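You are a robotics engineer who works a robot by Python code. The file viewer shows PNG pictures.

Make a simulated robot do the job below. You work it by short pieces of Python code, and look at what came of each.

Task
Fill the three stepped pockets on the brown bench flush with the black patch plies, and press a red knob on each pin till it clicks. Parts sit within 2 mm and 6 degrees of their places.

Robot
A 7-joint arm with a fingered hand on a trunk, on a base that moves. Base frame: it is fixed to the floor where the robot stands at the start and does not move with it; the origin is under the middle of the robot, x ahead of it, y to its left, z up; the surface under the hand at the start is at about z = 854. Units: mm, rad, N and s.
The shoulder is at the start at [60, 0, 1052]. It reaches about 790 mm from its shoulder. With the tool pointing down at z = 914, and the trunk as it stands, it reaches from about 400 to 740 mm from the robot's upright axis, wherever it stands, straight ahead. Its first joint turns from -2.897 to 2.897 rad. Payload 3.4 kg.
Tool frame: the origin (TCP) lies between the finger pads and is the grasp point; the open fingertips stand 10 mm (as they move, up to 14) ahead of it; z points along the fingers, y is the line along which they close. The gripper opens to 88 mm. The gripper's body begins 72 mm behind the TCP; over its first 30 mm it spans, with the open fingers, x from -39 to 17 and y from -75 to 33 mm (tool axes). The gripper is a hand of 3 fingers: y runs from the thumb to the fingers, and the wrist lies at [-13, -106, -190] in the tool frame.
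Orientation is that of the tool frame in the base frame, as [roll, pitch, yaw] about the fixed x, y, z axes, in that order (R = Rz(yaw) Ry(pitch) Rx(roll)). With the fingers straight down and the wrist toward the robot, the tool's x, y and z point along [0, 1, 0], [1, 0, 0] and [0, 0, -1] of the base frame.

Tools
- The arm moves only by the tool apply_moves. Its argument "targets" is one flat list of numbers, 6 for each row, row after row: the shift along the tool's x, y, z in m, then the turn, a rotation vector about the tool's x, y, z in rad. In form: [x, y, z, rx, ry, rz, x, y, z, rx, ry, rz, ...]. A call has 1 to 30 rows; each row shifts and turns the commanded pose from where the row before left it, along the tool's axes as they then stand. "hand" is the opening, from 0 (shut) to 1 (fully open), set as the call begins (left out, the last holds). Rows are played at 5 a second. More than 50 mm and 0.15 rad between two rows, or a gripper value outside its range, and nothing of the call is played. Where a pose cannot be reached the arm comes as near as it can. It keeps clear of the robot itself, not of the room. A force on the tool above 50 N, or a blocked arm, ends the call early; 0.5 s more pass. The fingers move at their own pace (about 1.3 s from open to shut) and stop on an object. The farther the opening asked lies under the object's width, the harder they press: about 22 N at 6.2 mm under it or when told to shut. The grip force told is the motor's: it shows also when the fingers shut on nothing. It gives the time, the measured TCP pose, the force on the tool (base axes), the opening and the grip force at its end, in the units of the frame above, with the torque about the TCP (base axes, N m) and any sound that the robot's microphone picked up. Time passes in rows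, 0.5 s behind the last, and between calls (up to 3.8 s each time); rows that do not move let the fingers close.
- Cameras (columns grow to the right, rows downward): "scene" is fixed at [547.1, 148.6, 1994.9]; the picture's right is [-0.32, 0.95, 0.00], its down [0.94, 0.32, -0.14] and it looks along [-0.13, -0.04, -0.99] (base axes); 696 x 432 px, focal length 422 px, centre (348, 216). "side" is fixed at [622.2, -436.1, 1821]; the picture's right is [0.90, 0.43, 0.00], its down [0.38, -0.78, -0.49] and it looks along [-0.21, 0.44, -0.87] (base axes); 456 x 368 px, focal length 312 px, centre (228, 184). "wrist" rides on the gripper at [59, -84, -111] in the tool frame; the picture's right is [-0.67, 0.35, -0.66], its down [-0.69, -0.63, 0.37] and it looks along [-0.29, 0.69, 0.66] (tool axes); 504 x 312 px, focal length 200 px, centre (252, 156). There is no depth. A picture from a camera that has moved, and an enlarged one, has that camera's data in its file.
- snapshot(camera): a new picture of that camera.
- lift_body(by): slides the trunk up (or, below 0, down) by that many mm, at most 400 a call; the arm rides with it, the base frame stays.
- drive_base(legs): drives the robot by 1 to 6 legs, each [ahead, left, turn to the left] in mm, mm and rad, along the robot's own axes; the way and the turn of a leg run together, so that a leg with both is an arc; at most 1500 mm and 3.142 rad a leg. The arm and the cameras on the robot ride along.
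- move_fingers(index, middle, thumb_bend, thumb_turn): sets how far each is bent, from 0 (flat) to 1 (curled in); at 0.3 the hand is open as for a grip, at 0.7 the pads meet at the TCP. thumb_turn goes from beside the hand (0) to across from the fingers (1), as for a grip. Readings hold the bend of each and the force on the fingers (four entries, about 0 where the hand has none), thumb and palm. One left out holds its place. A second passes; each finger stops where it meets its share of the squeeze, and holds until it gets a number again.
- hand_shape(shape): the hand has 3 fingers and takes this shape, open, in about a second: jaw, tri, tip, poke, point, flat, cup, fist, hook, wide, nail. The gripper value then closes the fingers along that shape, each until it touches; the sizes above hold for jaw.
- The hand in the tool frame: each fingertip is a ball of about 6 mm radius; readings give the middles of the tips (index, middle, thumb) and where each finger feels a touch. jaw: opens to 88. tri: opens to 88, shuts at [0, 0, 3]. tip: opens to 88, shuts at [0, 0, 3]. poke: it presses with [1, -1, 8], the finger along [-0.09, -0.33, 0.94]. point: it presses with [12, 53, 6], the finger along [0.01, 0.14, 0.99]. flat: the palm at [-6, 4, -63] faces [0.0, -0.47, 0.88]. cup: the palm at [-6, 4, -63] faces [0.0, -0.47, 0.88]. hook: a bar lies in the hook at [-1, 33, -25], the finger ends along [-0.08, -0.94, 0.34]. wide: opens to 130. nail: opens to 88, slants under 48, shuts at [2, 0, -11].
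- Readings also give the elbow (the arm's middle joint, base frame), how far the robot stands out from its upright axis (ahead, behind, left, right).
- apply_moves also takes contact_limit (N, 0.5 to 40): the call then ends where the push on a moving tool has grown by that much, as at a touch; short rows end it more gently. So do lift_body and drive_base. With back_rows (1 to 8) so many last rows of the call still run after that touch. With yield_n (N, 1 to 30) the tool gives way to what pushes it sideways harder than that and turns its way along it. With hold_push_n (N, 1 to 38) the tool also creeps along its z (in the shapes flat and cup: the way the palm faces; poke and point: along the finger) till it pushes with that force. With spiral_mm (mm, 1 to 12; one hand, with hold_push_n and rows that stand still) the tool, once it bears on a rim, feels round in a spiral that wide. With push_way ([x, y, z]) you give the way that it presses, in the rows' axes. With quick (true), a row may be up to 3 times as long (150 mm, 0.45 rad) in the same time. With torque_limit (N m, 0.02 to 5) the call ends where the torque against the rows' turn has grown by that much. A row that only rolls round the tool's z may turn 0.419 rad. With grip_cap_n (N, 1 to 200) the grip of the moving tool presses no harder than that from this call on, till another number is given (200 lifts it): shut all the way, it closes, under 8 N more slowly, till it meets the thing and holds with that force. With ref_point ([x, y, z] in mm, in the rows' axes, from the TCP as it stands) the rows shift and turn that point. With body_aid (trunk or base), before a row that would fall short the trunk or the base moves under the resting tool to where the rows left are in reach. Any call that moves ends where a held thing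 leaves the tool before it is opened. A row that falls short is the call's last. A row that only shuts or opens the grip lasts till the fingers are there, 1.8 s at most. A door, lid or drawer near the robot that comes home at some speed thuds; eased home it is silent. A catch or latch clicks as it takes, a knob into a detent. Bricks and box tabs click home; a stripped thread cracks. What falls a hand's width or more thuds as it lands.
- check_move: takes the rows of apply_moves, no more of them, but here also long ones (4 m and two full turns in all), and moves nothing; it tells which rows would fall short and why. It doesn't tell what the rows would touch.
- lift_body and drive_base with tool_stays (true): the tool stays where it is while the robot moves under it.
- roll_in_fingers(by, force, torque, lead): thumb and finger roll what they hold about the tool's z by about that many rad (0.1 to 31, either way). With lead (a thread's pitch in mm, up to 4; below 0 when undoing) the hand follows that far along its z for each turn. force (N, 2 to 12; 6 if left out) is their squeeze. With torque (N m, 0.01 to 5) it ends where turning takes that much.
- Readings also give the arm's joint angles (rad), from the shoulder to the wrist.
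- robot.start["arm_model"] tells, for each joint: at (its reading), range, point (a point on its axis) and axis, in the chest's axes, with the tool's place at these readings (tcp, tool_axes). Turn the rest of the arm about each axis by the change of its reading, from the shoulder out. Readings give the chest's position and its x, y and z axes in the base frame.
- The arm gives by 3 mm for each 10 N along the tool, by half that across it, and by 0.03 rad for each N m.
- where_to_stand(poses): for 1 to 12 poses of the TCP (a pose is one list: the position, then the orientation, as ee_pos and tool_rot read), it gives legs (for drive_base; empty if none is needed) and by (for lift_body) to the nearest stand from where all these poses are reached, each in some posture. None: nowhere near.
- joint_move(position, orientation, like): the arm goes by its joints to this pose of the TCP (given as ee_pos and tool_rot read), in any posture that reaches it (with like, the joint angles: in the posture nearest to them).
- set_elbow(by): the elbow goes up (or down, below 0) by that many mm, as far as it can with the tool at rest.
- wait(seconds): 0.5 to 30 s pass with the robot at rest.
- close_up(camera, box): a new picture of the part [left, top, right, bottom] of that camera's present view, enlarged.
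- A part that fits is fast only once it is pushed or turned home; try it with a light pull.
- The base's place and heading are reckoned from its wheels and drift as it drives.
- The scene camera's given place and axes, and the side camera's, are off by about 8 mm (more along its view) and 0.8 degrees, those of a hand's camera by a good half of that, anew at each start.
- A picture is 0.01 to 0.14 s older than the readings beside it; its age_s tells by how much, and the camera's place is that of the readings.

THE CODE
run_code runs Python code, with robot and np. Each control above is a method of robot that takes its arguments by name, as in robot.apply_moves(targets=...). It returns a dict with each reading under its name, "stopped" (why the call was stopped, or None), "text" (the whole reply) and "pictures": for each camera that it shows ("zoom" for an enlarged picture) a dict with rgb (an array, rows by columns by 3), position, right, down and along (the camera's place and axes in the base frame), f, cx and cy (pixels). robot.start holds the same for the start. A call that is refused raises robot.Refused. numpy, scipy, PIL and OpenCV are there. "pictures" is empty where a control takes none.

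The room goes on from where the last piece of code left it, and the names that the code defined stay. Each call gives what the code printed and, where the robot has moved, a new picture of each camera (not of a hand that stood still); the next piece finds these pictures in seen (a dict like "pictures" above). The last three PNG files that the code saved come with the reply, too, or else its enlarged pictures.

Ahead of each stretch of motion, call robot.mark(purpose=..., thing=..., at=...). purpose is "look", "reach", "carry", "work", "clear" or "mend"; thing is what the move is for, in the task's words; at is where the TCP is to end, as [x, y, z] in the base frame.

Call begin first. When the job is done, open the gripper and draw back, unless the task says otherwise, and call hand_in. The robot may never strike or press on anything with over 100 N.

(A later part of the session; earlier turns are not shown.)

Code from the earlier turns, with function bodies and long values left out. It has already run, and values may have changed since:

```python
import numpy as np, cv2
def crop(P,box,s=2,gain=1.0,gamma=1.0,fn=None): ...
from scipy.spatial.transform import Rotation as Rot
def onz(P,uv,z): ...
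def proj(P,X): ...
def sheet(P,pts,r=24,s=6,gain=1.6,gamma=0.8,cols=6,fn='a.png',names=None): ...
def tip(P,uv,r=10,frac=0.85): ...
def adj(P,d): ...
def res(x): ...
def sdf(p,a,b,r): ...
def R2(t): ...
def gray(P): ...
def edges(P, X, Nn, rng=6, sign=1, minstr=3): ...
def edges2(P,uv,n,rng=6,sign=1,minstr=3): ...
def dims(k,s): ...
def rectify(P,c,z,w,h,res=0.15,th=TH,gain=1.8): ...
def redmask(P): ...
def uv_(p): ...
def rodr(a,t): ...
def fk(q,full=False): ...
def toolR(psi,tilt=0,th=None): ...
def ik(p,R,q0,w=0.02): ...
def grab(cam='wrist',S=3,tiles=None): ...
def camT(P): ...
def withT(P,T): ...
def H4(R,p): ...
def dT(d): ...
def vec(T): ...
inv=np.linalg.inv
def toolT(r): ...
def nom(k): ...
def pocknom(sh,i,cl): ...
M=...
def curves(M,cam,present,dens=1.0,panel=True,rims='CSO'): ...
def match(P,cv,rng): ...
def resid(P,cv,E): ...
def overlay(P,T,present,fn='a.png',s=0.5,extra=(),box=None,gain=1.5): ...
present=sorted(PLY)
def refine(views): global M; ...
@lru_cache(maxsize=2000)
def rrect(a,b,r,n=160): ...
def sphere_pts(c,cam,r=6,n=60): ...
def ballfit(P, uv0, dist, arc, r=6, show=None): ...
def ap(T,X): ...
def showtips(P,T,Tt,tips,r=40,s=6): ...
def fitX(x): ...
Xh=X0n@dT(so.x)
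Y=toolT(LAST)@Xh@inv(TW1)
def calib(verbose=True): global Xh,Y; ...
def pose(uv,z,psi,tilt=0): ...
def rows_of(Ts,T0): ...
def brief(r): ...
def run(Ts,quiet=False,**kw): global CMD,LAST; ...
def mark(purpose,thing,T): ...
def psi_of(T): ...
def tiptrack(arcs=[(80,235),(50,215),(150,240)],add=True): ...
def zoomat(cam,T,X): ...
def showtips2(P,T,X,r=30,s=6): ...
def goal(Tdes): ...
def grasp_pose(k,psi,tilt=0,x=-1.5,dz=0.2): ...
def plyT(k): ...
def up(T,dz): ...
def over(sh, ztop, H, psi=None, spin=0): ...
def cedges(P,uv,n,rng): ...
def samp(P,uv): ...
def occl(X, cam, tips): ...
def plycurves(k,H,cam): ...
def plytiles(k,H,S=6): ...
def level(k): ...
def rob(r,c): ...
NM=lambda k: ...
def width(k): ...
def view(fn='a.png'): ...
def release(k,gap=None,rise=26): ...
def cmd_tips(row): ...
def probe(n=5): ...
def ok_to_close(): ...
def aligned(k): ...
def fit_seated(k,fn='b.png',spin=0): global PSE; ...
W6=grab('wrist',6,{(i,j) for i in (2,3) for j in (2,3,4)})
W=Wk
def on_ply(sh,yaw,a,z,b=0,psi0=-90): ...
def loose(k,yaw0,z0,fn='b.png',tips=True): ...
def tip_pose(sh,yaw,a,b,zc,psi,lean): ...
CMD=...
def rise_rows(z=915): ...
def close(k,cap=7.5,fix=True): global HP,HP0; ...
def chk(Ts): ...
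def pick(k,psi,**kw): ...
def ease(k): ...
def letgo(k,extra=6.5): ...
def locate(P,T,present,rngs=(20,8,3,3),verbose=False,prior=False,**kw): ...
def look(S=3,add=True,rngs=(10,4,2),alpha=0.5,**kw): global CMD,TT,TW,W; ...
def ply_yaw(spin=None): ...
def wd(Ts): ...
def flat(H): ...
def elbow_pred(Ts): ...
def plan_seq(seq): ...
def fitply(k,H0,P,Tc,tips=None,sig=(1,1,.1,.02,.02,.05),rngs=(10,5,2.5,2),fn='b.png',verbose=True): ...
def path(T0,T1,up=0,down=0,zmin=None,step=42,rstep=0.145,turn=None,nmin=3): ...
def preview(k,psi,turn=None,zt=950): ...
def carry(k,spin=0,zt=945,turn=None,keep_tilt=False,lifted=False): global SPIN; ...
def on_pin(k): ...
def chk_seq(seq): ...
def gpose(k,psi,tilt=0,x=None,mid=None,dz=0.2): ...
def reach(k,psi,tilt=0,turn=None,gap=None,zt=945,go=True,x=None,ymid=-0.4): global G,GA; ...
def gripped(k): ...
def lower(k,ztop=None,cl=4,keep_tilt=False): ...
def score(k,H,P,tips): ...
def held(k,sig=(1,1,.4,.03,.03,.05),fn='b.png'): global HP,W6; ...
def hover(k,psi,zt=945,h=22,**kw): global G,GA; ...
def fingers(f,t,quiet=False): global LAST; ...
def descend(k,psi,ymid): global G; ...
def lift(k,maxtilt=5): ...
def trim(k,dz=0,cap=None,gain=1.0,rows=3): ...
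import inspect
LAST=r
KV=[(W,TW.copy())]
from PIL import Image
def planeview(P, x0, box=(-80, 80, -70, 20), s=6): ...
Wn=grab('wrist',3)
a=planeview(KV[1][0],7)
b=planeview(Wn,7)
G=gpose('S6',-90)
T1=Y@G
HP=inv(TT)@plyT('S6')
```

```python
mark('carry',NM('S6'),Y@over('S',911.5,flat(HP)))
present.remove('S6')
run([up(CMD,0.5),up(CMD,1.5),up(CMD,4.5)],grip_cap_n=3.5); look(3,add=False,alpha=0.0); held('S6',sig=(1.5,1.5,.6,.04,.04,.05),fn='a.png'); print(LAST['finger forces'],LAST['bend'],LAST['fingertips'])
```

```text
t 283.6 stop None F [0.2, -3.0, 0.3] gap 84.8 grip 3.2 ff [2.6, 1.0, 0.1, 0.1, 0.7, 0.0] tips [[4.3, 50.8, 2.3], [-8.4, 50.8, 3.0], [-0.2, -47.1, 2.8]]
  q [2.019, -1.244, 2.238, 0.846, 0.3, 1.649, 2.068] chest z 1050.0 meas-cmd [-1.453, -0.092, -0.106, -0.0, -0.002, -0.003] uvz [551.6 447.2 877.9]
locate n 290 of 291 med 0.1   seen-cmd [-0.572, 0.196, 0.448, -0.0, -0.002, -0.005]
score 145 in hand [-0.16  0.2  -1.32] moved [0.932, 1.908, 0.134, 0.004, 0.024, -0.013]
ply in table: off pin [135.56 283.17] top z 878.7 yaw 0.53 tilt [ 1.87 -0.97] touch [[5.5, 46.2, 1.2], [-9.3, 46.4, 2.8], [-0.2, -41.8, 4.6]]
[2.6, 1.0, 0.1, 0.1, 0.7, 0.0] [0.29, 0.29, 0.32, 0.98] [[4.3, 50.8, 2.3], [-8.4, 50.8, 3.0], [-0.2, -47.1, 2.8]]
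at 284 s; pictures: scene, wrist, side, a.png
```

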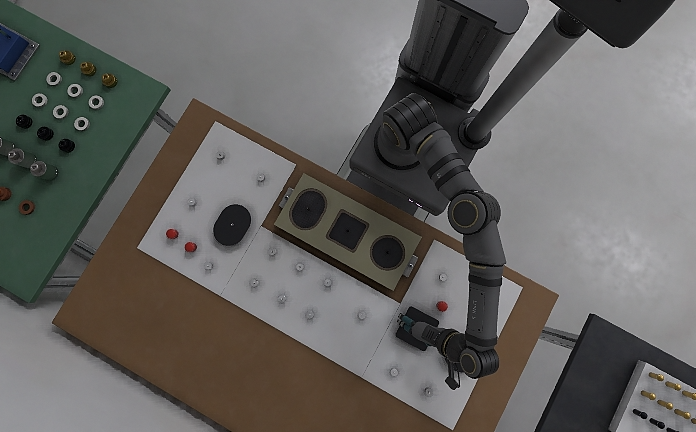

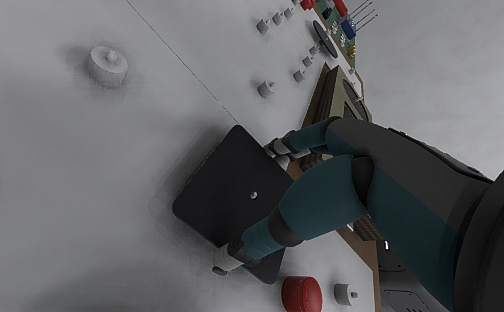

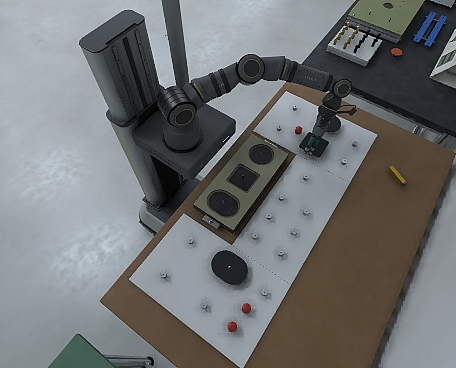

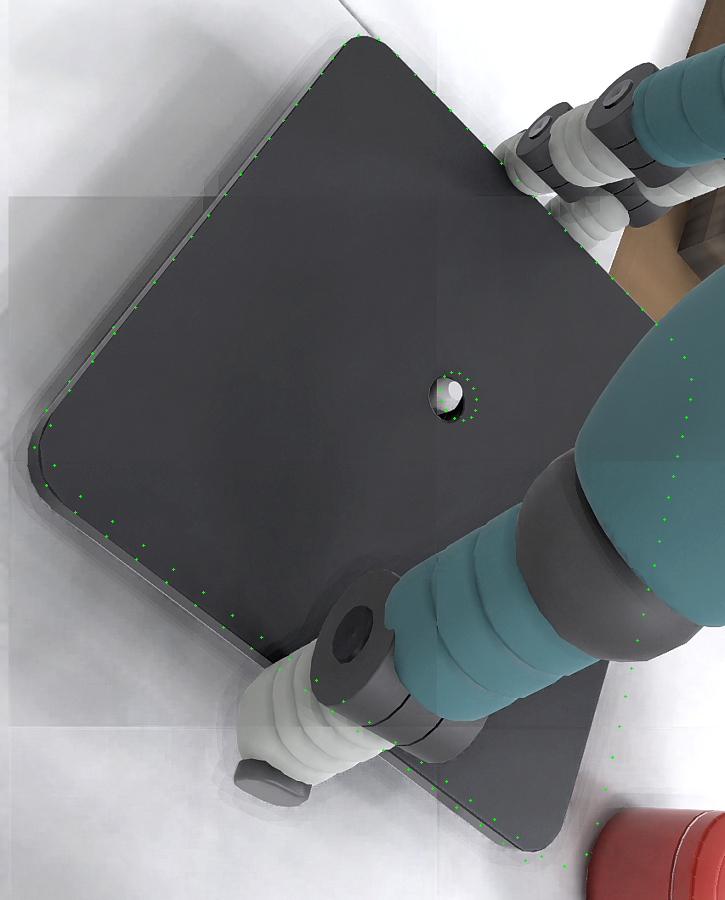

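```python
YOFF=2.5; ZM=0.7; LEAN=0; G=gpose('S6',-90); T1=Y@G
mark('mend',NM('S6'),T1)
r=robot.hand_shape(shape='jaw'); LAST=r; GMAX=88; print(r['stopped'],r['finger forces'],r['bend'],r['fingertips'],r['force'])
run([CMD@dT(0.5*vec(inv(CMD)@T1)),T1])
present.append('S6')
look(3,add=False)
print('off grasp',vec(inv(G)@TT).round(3),'tips z',ap(TT,LAST['fingertips'])[:,2].round(1),LAST['bend'])
HP=inv(TT)@plyT('S6'); held('S6',sig=(1,1,.4,.02,.02,.05),fn='a.png')
Image.fromarray(planeview(W,8.5)).save('b.png')
```

```text
None [2.8, 0.6, 0.0, 0.1, 0.1, 0.1] [0.29, 0.29, 0.34, 0.97] [[5.2, 49.8, 1.4], [-8.4, 50.8, 3.0], [0.3, -49.8, 1.4]] [-0.1, -3.1, -0.5]
t 285.4 stop None F [-0.5, -2.9, -0.3] gap 81.0 grip 0.1 ff [2.1, 0.9, 0.0, 0.0, 0.2, 0.0] tips [[5.2, 49.8, 1.4], [-8.5, 49.7, 4.2], [0.3, -49.8, 1.4]]
  q [2.018, -1.25, 2.238, 0.855, 0.304, 1.639, 2.07] chest z 1050.0 meas-cmd [-0.518, -0.741, -0.112, 0.001, -0.003, -0.004] uvz [552.3 446.8 873.5]
locate n 303 of 310 med 0.21   seen-cmd [0.062, -0.416, -0.237, 0.002, -0.006, -0.005]
off grasp [ 0.062 -0.416 -0.237  0.002 -0.006 -0.005] tips z [872.1 869.4 872.4] [0.3, 0.3, 0.34, 0.97]
score 175 in hand [-0.48  2.13 -0.73] moved [0.594, 0.786, -0.131, 0.031, 0.001, 0.021]
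ply in table: off pin [135.63 280.8 ] top z 874.39 yaw 1.21 tilt [ 0.06 -1.8 ] touch [[4.9, 45.5, 0.1], [-9.1, 44.6, 4.1], None]
at 287 s; pictures: scene, wrist, side, a.png, b.png
```

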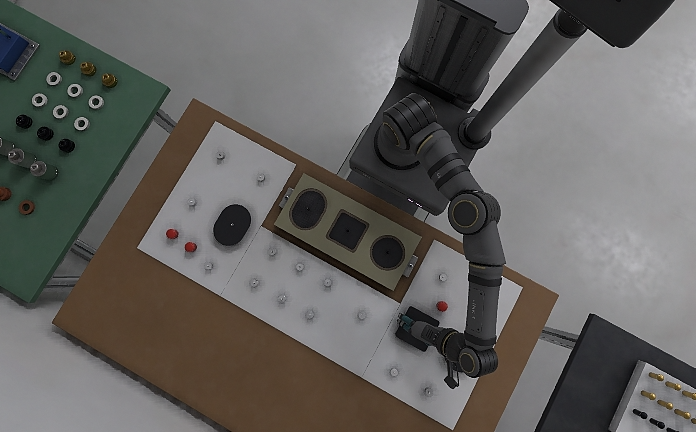

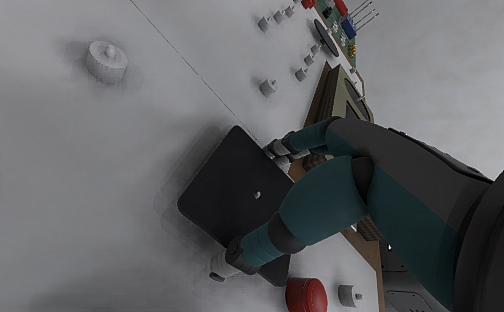

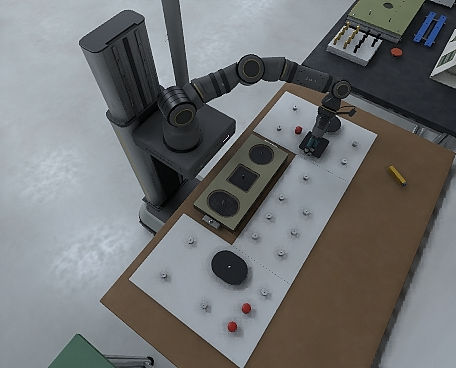

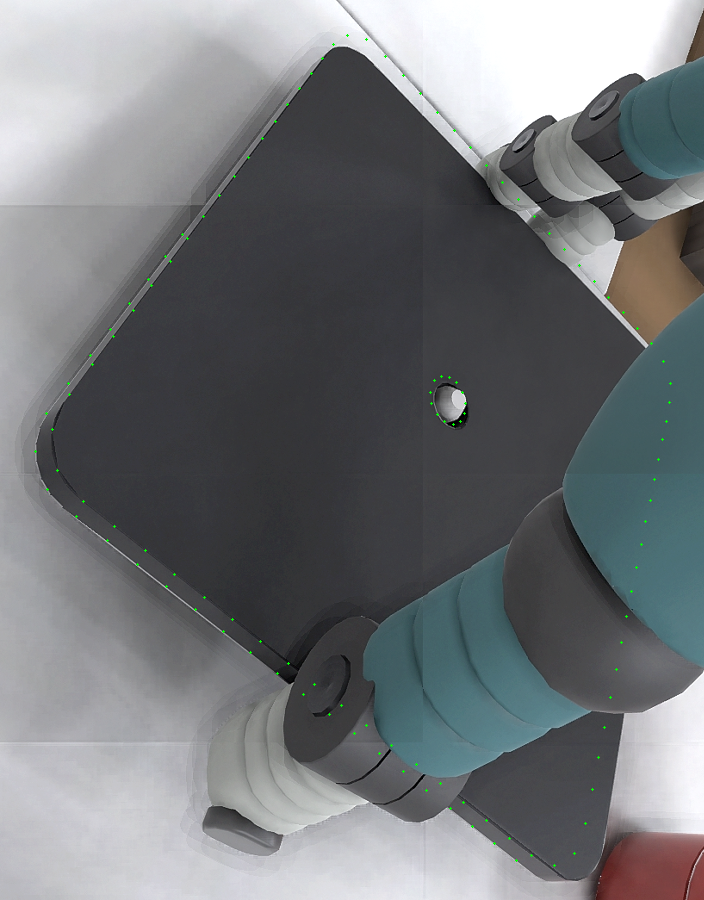

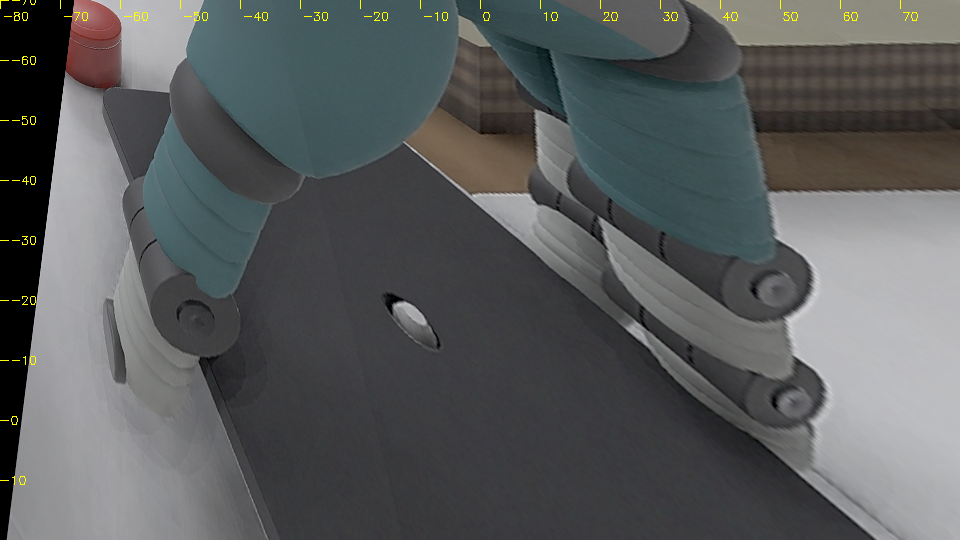

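```python
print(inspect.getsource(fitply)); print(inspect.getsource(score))
def held(k,sig=(1,1,.4,.03,.03,.05),fn='b.png',wide=False):
    global HP,W6
    W6=grab('wrist',6,plytiles(k,HP)); tips=np.array(LAST['fingertips']); gray(W6); W6['cb']=cv2.GaussianBlur(W6['rgb'].astype(np.float32),(0,0),1.0)
    best=None
    starts=[(0,ty,0) for ty in (0,-2.5,2.5,-5,5,-8,8)]
    if wide: starts+=[(tx,ty,dz) for tx in (-6,-3,0,3,6) for ty in (0,-3,3) for dz in (0,1.5,3,-1.5) if (tx,dz)!=(0,0)]
    for tx,ty,dz in starts:
        H0=dT(np.r_[HP[:3,3]+[0,0,dz],0,0,0])@dT(np.r_[0,0,0,np.radians(tx),np.radians(ty),0])@H4(HP[:3,:3],[0,0,0])
        H=fitply(k,H0,W6,Xh,tips,sig=sig,fn=None,verbose=False); s=score(k,H,W6,tips)
        if best is None or s>best[0]+3: best=(s,H)
    H1=HP; HP=fitply(k,best[1],W6,Xh,tips,sig=(.5,.5,.3,.02,.02,.02),rngs=(2.5,2),fn=fn,verbose=False)
    T=TT@HP; yaw=np.degrees(np.arctan2(T[1,0],T[0,0]))
    print('score',best[0],'in hand',HP[:3,3].round(2),'moved',vec(inv(H1)@HP).round(3).tolist())
    print('ply in table: off pin',(T[:2,3]-M['c']['P'+k[0]]).round(2),'top z',T[2,3].round(2),'yaw',yaw.round(2),'tilt',np.degrees(T[:2,2]).round(2),'touch',LAST.get('touch'))
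held('S6',sig=(1.5,1.5,1,.04,.04,.05),fn='a.png',wide=True)
```

```text
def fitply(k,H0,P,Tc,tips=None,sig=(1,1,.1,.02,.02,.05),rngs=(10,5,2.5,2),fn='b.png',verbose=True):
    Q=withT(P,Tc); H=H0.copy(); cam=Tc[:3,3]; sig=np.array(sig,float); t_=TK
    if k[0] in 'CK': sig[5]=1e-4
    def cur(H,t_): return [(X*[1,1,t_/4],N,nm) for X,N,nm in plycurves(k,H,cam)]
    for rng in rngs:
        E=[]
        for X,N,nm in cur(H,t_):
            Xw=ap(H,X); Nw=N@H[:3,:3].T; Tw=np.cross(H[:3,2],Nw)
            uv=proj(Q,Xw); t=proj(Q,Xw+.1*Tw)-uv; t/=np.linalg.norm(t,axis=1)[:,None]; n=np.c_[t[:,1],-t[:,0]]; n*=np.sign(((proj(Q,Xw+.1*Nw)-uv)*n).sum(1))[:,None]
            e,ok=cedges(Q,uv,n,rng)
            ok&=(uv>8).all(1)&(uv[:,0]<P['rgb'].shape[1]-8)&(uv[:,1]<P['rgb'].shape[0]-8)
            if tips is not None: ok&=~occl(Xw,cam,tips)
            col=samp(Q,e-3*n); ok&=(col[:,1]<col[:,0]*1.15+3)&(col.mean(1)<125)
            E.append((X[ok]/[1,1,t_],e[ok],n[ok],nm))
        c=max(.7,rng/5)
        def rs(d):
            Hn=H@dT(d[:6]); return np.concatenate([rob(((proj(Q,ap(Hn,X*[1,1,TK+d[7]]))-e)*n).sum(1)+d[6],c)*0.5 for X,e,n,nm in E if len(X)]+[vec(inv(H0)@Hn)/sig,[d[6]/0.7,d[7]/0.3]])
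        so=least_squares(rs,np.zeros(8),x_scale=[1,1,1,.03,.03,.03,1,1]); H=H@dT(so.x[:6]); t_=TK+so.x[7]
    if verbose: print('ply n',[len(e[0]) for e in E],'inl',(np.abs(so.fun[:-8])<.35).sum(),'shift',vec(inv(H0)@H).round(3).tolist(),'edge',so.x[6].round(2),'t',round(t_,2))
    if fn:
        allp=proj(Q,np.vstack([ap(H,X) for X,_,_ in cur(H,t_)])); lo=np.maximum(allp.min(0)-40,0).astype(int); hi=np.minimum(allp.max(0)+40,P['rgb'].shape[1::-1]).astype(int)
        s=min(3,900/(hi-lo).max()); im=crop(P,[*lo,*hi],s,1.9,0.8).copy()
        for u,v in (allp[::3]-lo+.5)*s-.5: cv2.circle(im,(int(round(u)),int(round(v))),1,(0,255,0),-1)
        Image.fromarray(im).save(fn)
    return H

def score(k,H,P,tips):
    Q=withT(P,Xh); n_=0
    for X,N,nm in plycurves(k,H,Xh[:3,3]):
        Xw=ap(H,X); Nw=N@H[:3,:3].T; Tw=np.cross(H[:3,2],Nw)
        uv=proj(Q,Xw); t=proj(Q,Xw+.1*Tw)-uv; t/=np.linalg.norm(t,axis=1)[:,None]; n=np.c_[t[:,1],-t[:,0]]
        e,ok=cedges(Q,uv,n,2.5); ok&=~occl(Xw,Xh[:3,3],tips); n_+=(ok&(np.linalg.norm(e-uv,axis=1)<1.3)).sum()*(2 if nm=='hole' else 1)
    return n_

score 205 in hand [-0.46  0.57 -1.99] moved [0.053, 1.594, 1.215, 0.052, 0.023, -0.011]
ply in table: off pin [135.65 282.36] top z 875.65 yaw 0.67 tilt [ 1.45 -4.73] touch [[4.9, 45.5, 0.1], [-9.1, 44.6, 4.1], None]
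at 287 s; pictures: a.png
```

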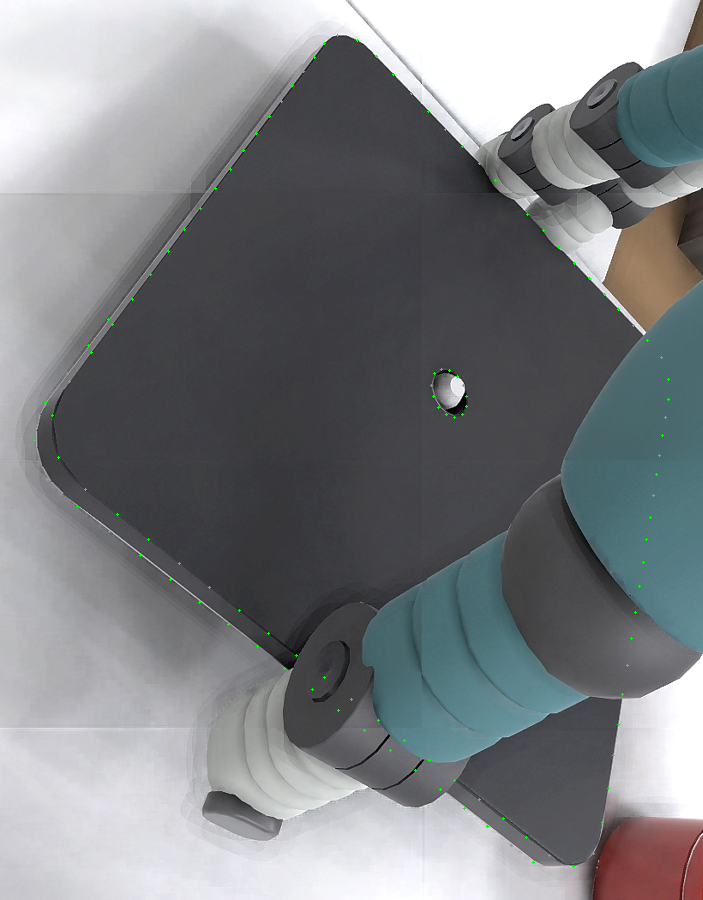

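```python
mark('reach',NM('S6'),up(CMD,1.3))
run([up(CMD,1.3)],quiet=True)
run([CMD]*3,hand=0,grip_cap_n=5)
look(3,add=False,alpha=0)
held('S6',sig=(1.5,1.5,1,.04,.04,.05),fn='a.png',wide=True); print(LAST['finger forces'],LAST['bend'],LAST['fingertips'])
Image.fromarray(planeview(W,8.5)).save('b.png')
```

```text
t 288.1 stop None F [-0.5, -1.7, 0.4] gap 79.9 grip 5.2 ff [4.6, 2.7, 0.0, 0.0, 6.4, 0.1] tips [[5.1, 50.1, 1.5], [-8.7, 50.0, 3.1], [0.3, -47.4, 2.0]]
  q [2.016, -1.248, 2.236, 0.853, 0.304, 1.642, 2.068] chest z 1050.0 meas-cmd [-1.208, -0.228, 0.011, 0.002, 0.0, -0.003] uvz [551.6 446.5 874.8]
locate n 316 of 324 med 0.12   seen-cmd [-0.195, 0.229, 0.1, 0.001, 0.0, -0.002]
score 199 in hand [-0.36  1.54 -0.24] moved [0.127, -1.111, -1.67, -0.038, -0.01, 0.0]
ply in table: off pin [135.52 280.95] top z 874.97 yaw 0.67 tilt [ 0.62 -2.56] touch [[4.9, 46.0, 2.2], [-8.8, 46.4, 2.7], [-0.2, -42.0, -2.4]]
[4.6, 2.7, 0.0, 0.0, 6.4, 0.1] [0.31, 0.3, 0.36, 0.97] [[5.1, 50.1, 1.5], [-8.7, 50.0, 3.1], [0.3, -47.4, 2.0]]
at 288 s; pictures: scene, wrist, side, a.png, b.png
```

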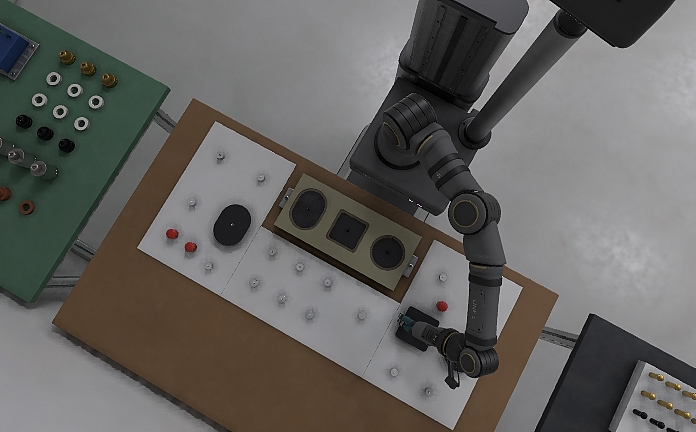

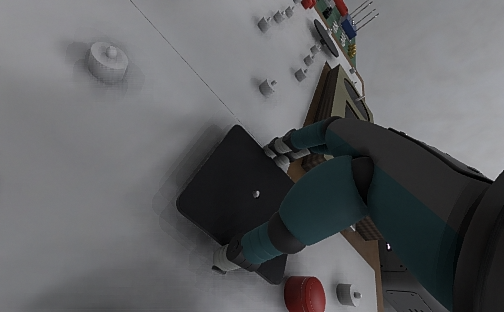

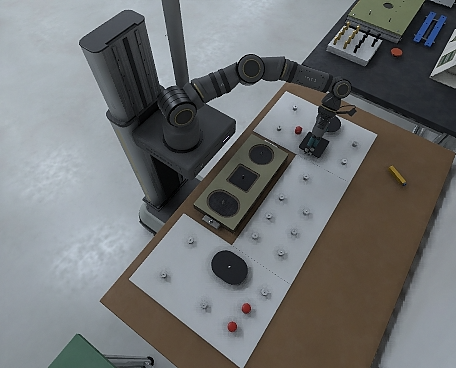

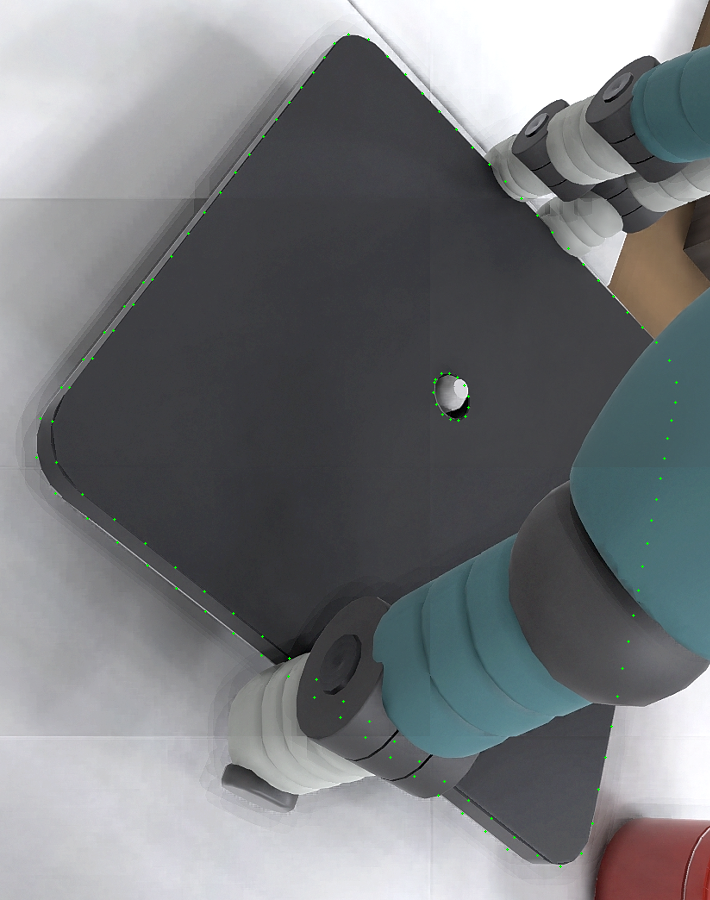

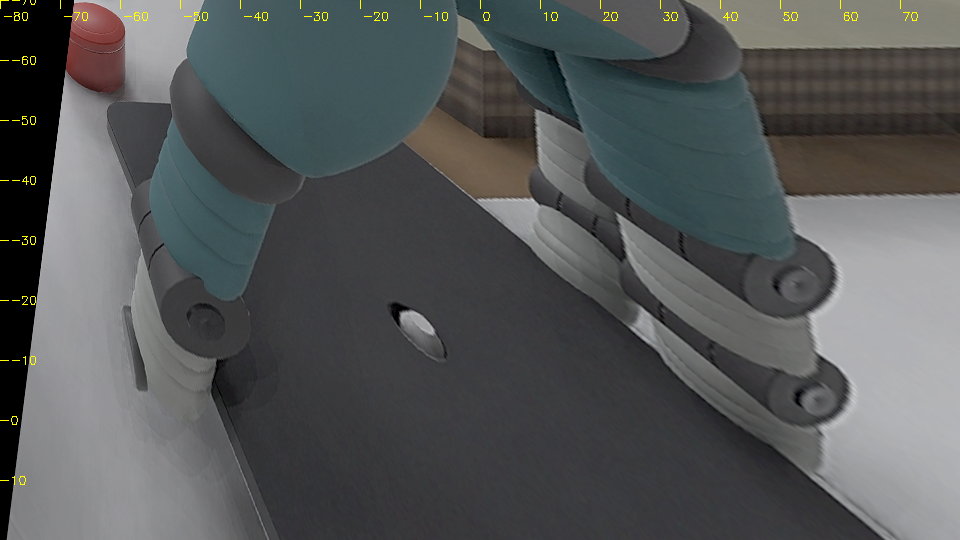

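```python
mark('carry',NM('S6'),Y@over('S',911.5,flat(HP)))
present.remove('S6'); H_=HP.copy()
run([up(CMD,1.5),up(CMD,4)]); look(3,add=False,alpha=0.0); held('S6',sig=(1.5,1.5,1,.04,.04,.05),fn='a.png',wide=True); print(LAST['finger forces'],LAST['bend'],LAST['fingertips'])
d=vec(inv(H_)@HP)
if gripped('S6') and abs(d[2])<1.2 and np.linalg.norm(d[3:5])<0.04:
    run([up(CMD,4),up(CMD,11)]); look(3,add=False,alpha=0.3); held('S6',sig=(1.5,1.5,1,.04,.04,.05),fn='b.png',wide=True); print(LAST['finger forces'],LAST['bend'],LAST['fingertips'])
```

```text
t 288.9 stop None F [-0.3, -1.4, 0.4] gap 80.0 grip 4.8 ff [4.2, 2.4, 0.1, 0.1, 6.6, 0.0] tips [[5.1, 50.1, 1.5], [-8.7, 50.0, 3.1], [0.3, -47.4, 2.0]]
  q [2.018, -1.243, 2.234, 0.848, 0.302, 1.649, 2.065] chest z 1050.0 meas-cmd [-1.023, 0.252, 2.01, 0.002, 0.0, -0.003] uvz [551.8 446.  876.8]
locate n 291 of 292 med 0.1   seen-cmd [-0.59, 0.089, 1.446, -0.0, -0.001, -0.005]
score 207 in hand [-0.35  1.42 -0.16] moved [0.015, 0.122, -0.081, -0.003, -0.008, -0.0]
ply in table: off pin [135.13 281.22] top z 877.56 yaw 0.75 tilt [ 0.27 -2.33] touch [[5.1, 45.8, 1.8], [-8.7, 45.5, 2.9], [-0.2, -41.7, -2.2]]
[4.2, 2.4, 0.1, 0.1, 6.6, 0.0] [0.31, 0.3, 0.37, 0.97] [[5.1, 50.1, 1.5], [-8.7, 50.0, 3.1], [0.3, -47.4, 2.0]]
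t 289.9 stop None F [0.0, 0.5, -0.2] gap 80.0 grip 4.5 ff [4.1, 2.4, 0.1, 0.1, 6.7, 0.0] tips [[5.1, 50.1, 1.5], [-8.7, 50.0, 3.1], [0.3, -47.4, 2.0]]
  q [2.016, -1.227, 2.222, 0.845, 0.298, 1.67, 2.054] chest z 1050.0 meas-cmd [-0.177, -0.088, -0.694, 0.002, 0.0, -0.002] uvz [552.7 446.3 890.5]
locate n 279 of 280 med 0.11   seen-cmd [0.019, 0.12, 0.324, 0.0, -0.0, -0.003]
score 203 in hand [-0.36  1.31 -0.15] moved [-0.017, 0.106, -0.016, 0.001, 0.0, 0.0]
ply in table: off pin [135.71 281.29] top z 889.66 yaw 0.68 tilt [ 0.23 -2.43] touch [[5.4, 46.0, 1.5], [-9.5, 45.9, 2.8], [-0.1, -42.2, -2.2]]
[4.1, 2.4, 0.1, 0.1, 6.7, 0.0] [0.31, 0.3, 0.37, 0.97] [[5.1, 50.1, 1.5], [-8.7, 50.0, 3.1], [0.3, -47.4, 2.0]]
at 290 s; pictures: scene, wrist, side, a.png, b.png
```

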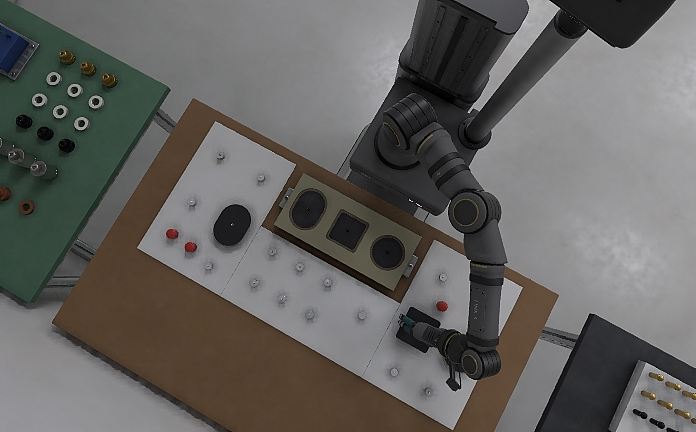

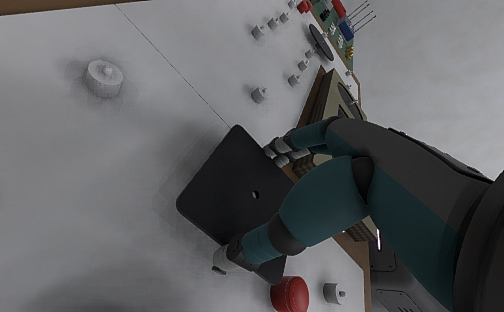

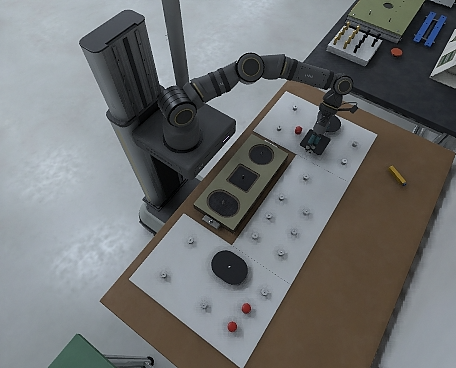

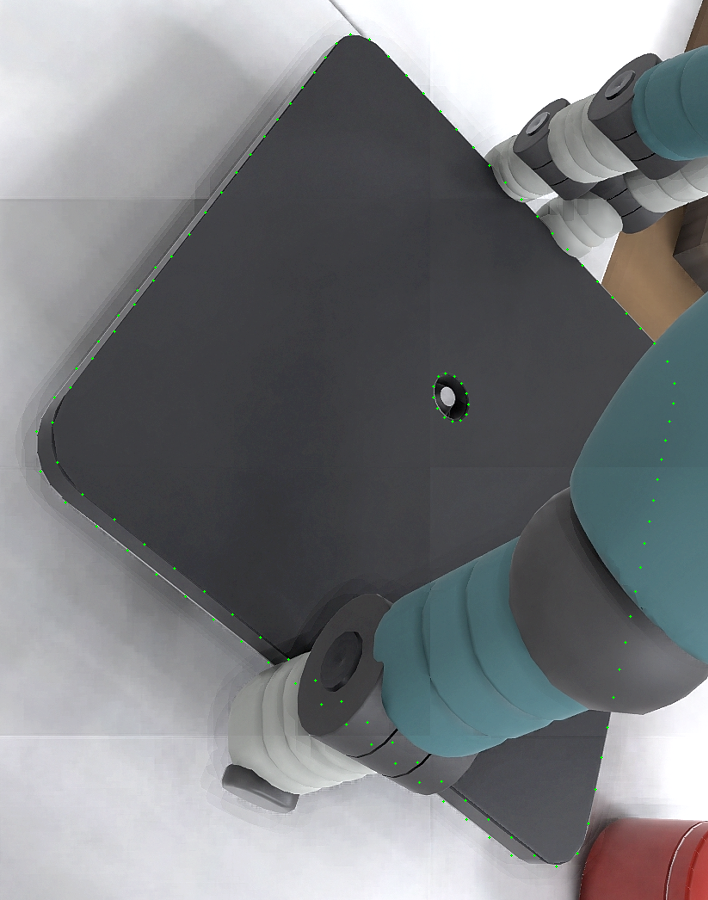

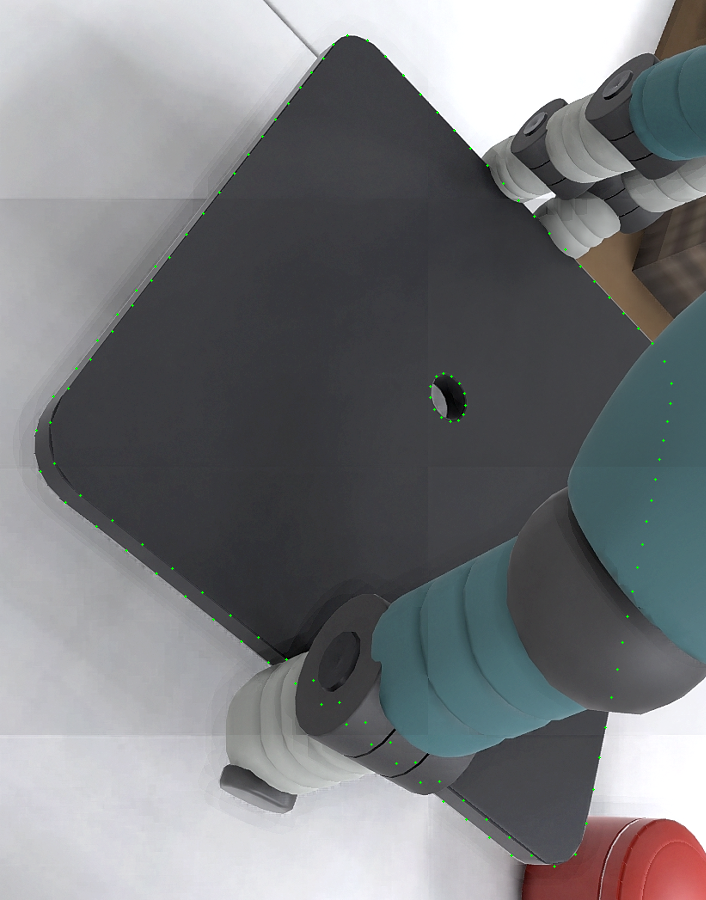

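```python
if carry('S6',lifted=True,zt=945) and aligned('S6') and gripped('S6'):
    lower('S6'); print(on_pin('S6'))
```

```text
11 rows: every row is in reach
t 292.4 stop stopped in row 11: the held thing left the tool; the commanded pose is now the measured one F [0.5, 0.0, 0.1] gap 69.5 grip 0.1 ff [0.0, 0.1, 0.1, 0.1, 0.0, 0.0] tips [[4.8, 40.0, 5.4], [-8.7, 41.4, 3.6], [-0.6, -37.0, 2.6]]
  q [1.381, -0.504, 1.681, 2.22, -0.136, 1.045, 1.915] chest z 1051.2 meas-cmd [-0.0, 0.0, 0.0, -0.0, -0.0, -0.0] uvz [434.2 201.  934.9]
locate n 292 of 309 med 0.1   seen-cmd [-0.056, 0.144, -0.785, 0.003, -0.001, -0.001]
score 49 in hand [-0.52  1.47 -0.16] moved [-0.16, -0.163, 0.019, 0.011, 0.02, -0.056]
ply in table: off pin [16.81 35.86] top z 935.83 yaw -3.19 tilt [ 0.74 -3.09] touch None
at 297 s; pictures: scene, wrist, side, b.png
```

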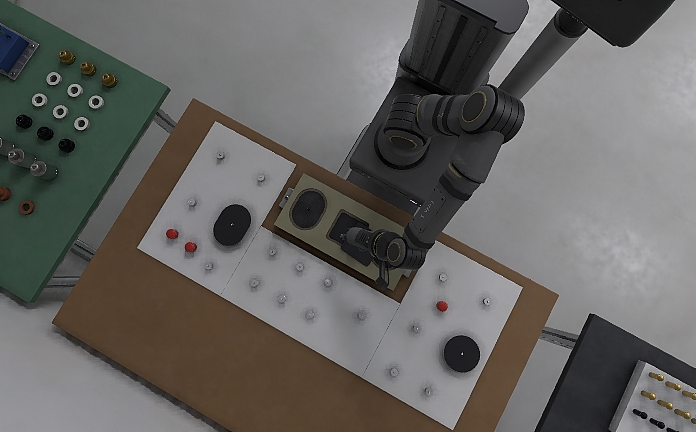

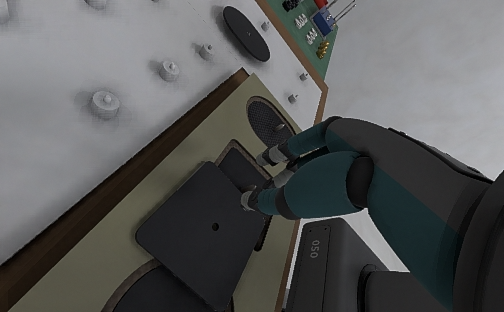

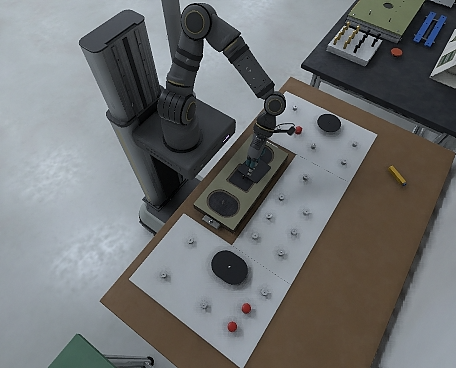

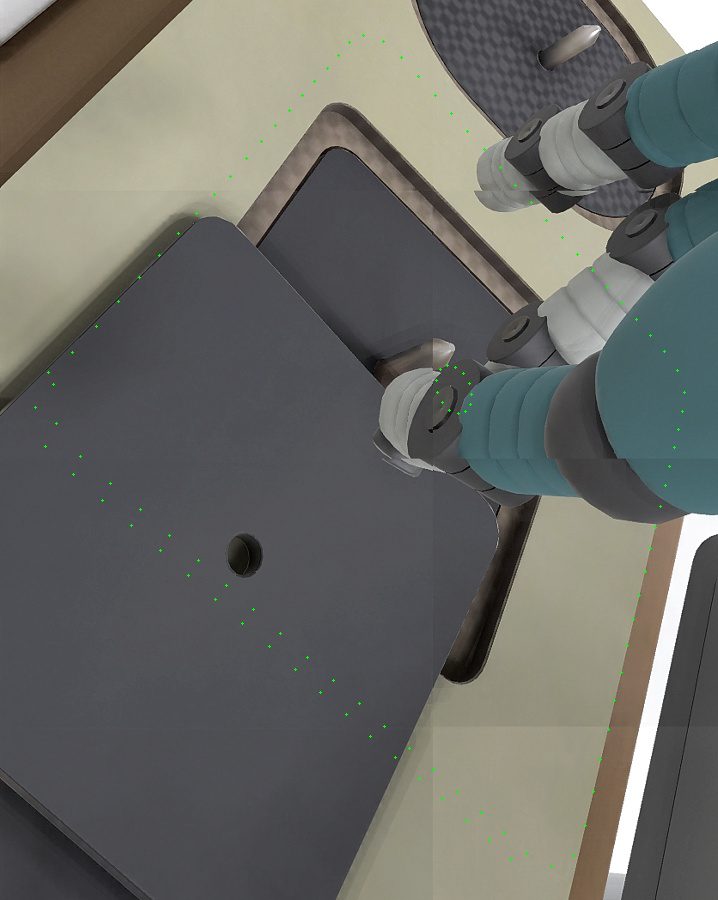

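```python
r=robot.snapshot(camera='wrist'); print({k:v for k,v in r.items() if k not in('pictures','text')})
W3=grab('wrist',3); Image.fromarray(crop(W3,[300,300,1000,936],1.3,1.9,0.8)).save('a.png')
Q=withT(W3,TW)
for uv in [(215.5,227),(209,162),(135,236),(262,223)]:
    print(uv,onz(Q,np.array(uv)*3+1,888.4))
```

```text
{'stopped': None, 'taken': ''}
(215.5, 227) [[428.20130441 216.23530349 888.4       ]]
(209, 162) [[466.13775049 171.53912474 888.4       ]]
(135, 236) [[475.0799884  254.28755293 888.4       ]]
(262, 223) [[384.59715598 182.33040689 888.4       ]]
at 298 s; pictures: a.png
```

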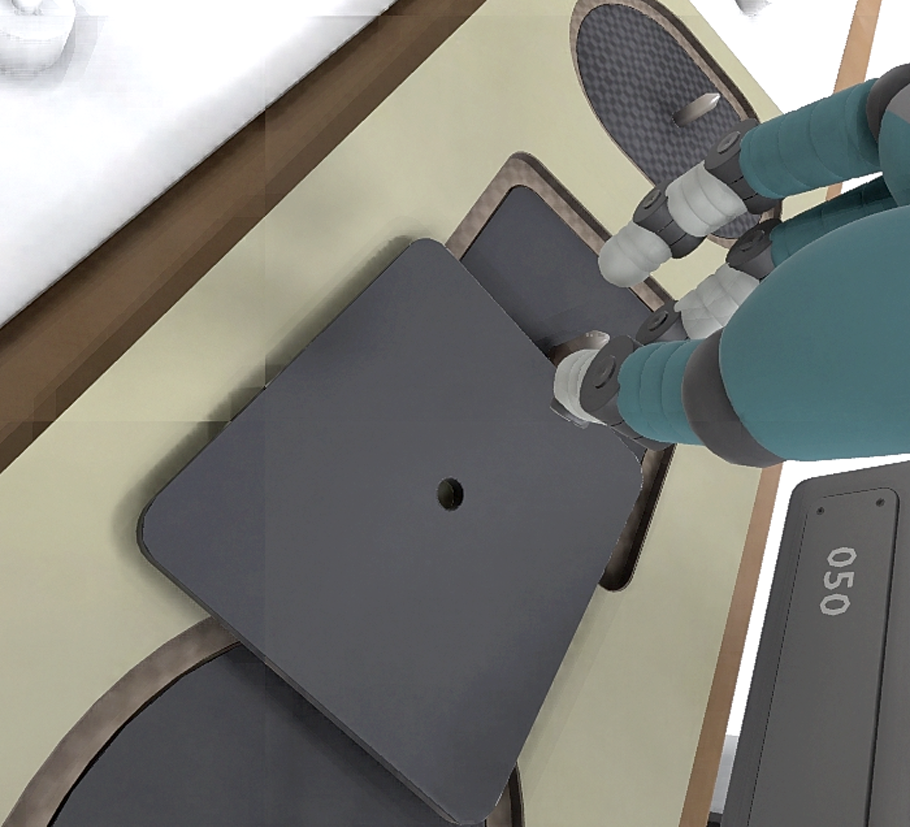

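```python
r=robot.wait(seconds=0.5); LAST=r; print(r['fingertips'],r['bend'],r['finger forces'])
look(3,add=False,alpha=0)
H0=H4(Rot.from_rotvec([0,0,np.radians(-7)]).as_matrix(),[428.2,216.2,888.4]); HP=inv(TT)@H0
held('S6',sig=(1.5,1.5,.3,.01,.01,.05),fn='a.png')
PL=TT@HP; print(PL.round(3))
print({k:v for k,v in M.items() if k not in ('c','th')})
```

```text
[[4.3, 20.9, 2.6], [-8.6, 2.5, 3.5], [-0.4, -2.2, 3.0]] [0.57, 0.71, 0.7, 1.0] [0.0, 0.1, 0.0, 0.0, 0.0, 0.1]
locate n 301 of 322 med 0.08   seen-cmd [-0.042, -0.015, -0.387, 0.002, -0.0, -0.001]
score 280 in hand [ -5.8  -14.86  47.61] moved [0.617, -0.195, -0.354, -0.004, -0.002, 0.022]
ply in table: off pin [11.99 52.41] top z 888.05 yaw -5.72 tilt [-0.09  0.22] touch None
[[ 9.95000e-01  1.00000e-01 -1.00000e-03  4.28788e+02]
 [-1.00000e-01  9.95000e-01  4.00000e-03  2.15931e+02]
 [ 2.00000e-03 -4.00000e-03  1.00000e+00  8.88046e+02]
 [ 0.00000e+00  0.00000e+00  0.00000e+00  1.00000e+00]]
{'zply': np.float64(874.5177634448163), 'zpan': 884.4, 'zpin': 900.5, 'cl': np.float64(0.8610515620130906), 'pan': array([416.82006583, 163.49033362, 160.20843738, 360.26993426,
         0.        ])}
at 298 s; pictures: scene, wrist, side, a.png
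```

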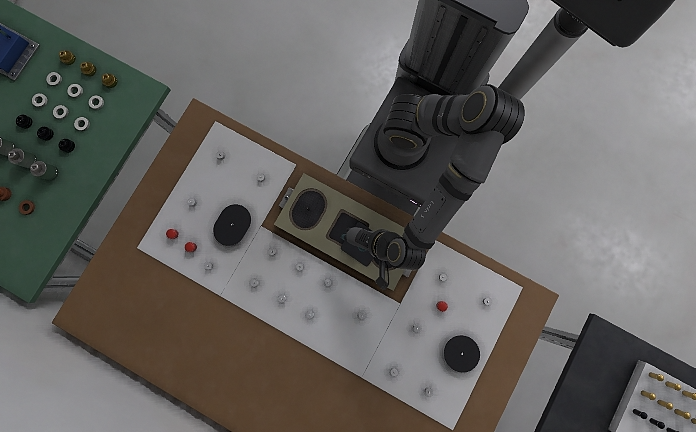

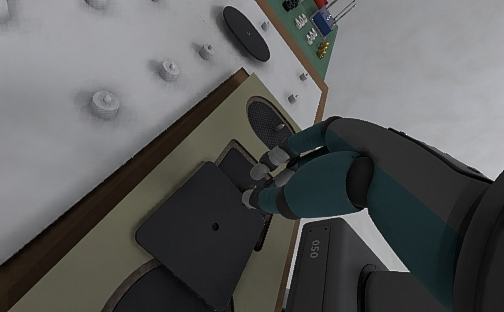

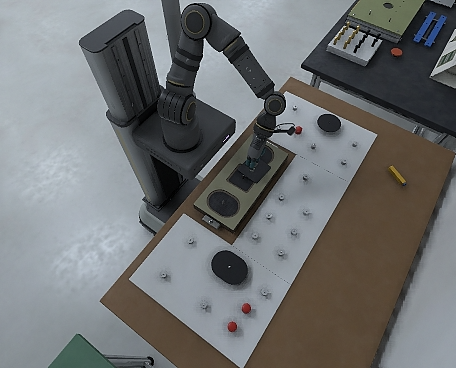

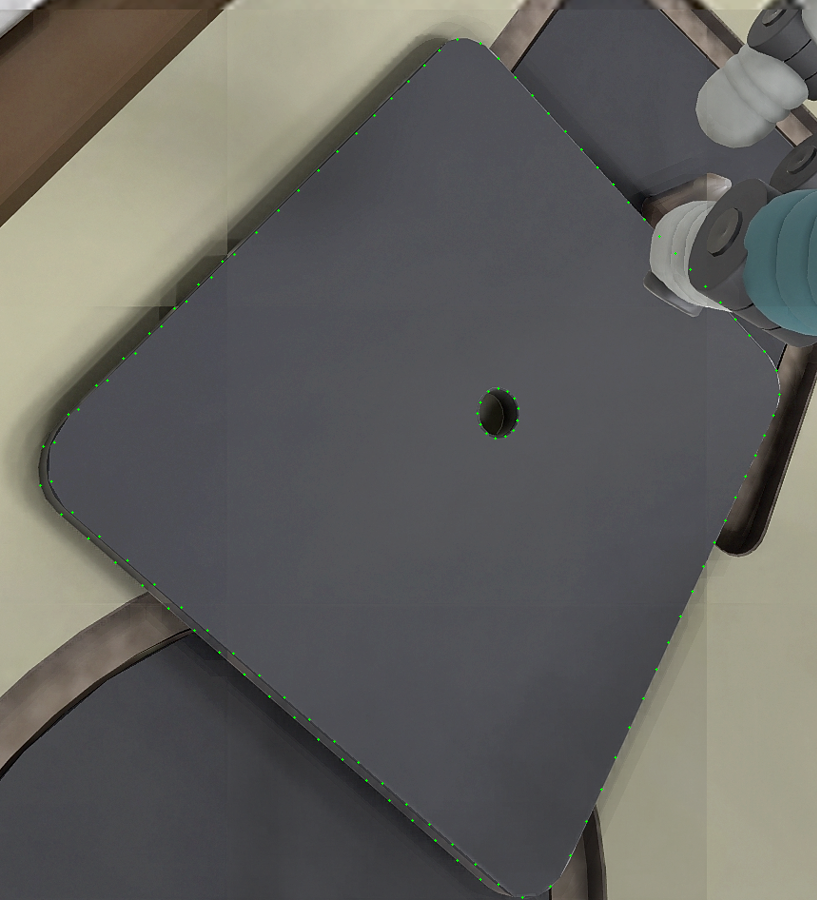

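```python
PL=H4(Rot.from_rotvec([0,0,np.radians(-5.72)]).as_matrix(),[428.8,215.93,888.3])
def fpose(PL,a,b,z,lean,F):
    # tool pose (table frame) with the point F of the tool (between the two finger balls) at (a,b) of the ply's frame and height z
    R=PL[:3,:3]@toolR(-90,0,0)@rodr(np.array([1.,0,0]),np.radians(lean))
    p=ap(PL,[a,b,0])[0]; p[2]=z
    return H4(R,p-R@np.array(F,float))
Fm=[-2,54.5,0.]
T1=Y@fpose(PL,12.5,-51.8,909,1.9,Fm)
mark('mend',NM('S6'),T1)
r=robot.hand_shape(shape='wide'); LAST=r; GMAX=130; print(r['fingertips'])
Ts=path(CMD,T1,up=0.1,down=8,nmin=4)
c=chk(Ts)
if 'every row is in reach' in c['text']:
    run(Ts,hand=98/130); look(3)
    print(ap(inv(PL)@TT,LAST['fingertips']).round(1),LAST['bend'])
    Image.fromarray(planeview(W,11)).save('b.png')
```

```text
[[5.7, 68.6, -10.9], [-9.7, 68.1, -8.8], [-0.8, -68.1, -8.5]]
4 rows: every row is in reach
t 300.8 stop None F [0.7, -0.5, -0.5] gap 98.1 grip 0.0 ff [0.0, 0.1, 0.1, 0.0, 0.0, 0.0] tips [[4.5, 55.4, -0.9], [-9.2, 54.0, -0.2], [-0.3, -57.8, -2.4]]
  q [1.574, -0.59, 1.868, 2.138, -0.002, 1.059, 1.929] chest z 1051.2 meas-cmd [0.834, 0.398, 0.296, 0.002, -0.006, -0.003] uvz [444.3 216.7 910.5]
locate n 276 of 283 med 0.1   seen-cmd [0.108, 0.684, -0.229, 0.002, -0.007, -0.003]
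[[ 19.3 -53.4  21.7]
 [  5.6 -52.   21.1]
 [ 14.1  59.7  27.2]] [0.26, 0.27, 0.07, 0.98]
at 301 s; pictures: scene, wrist, side, b.png
```

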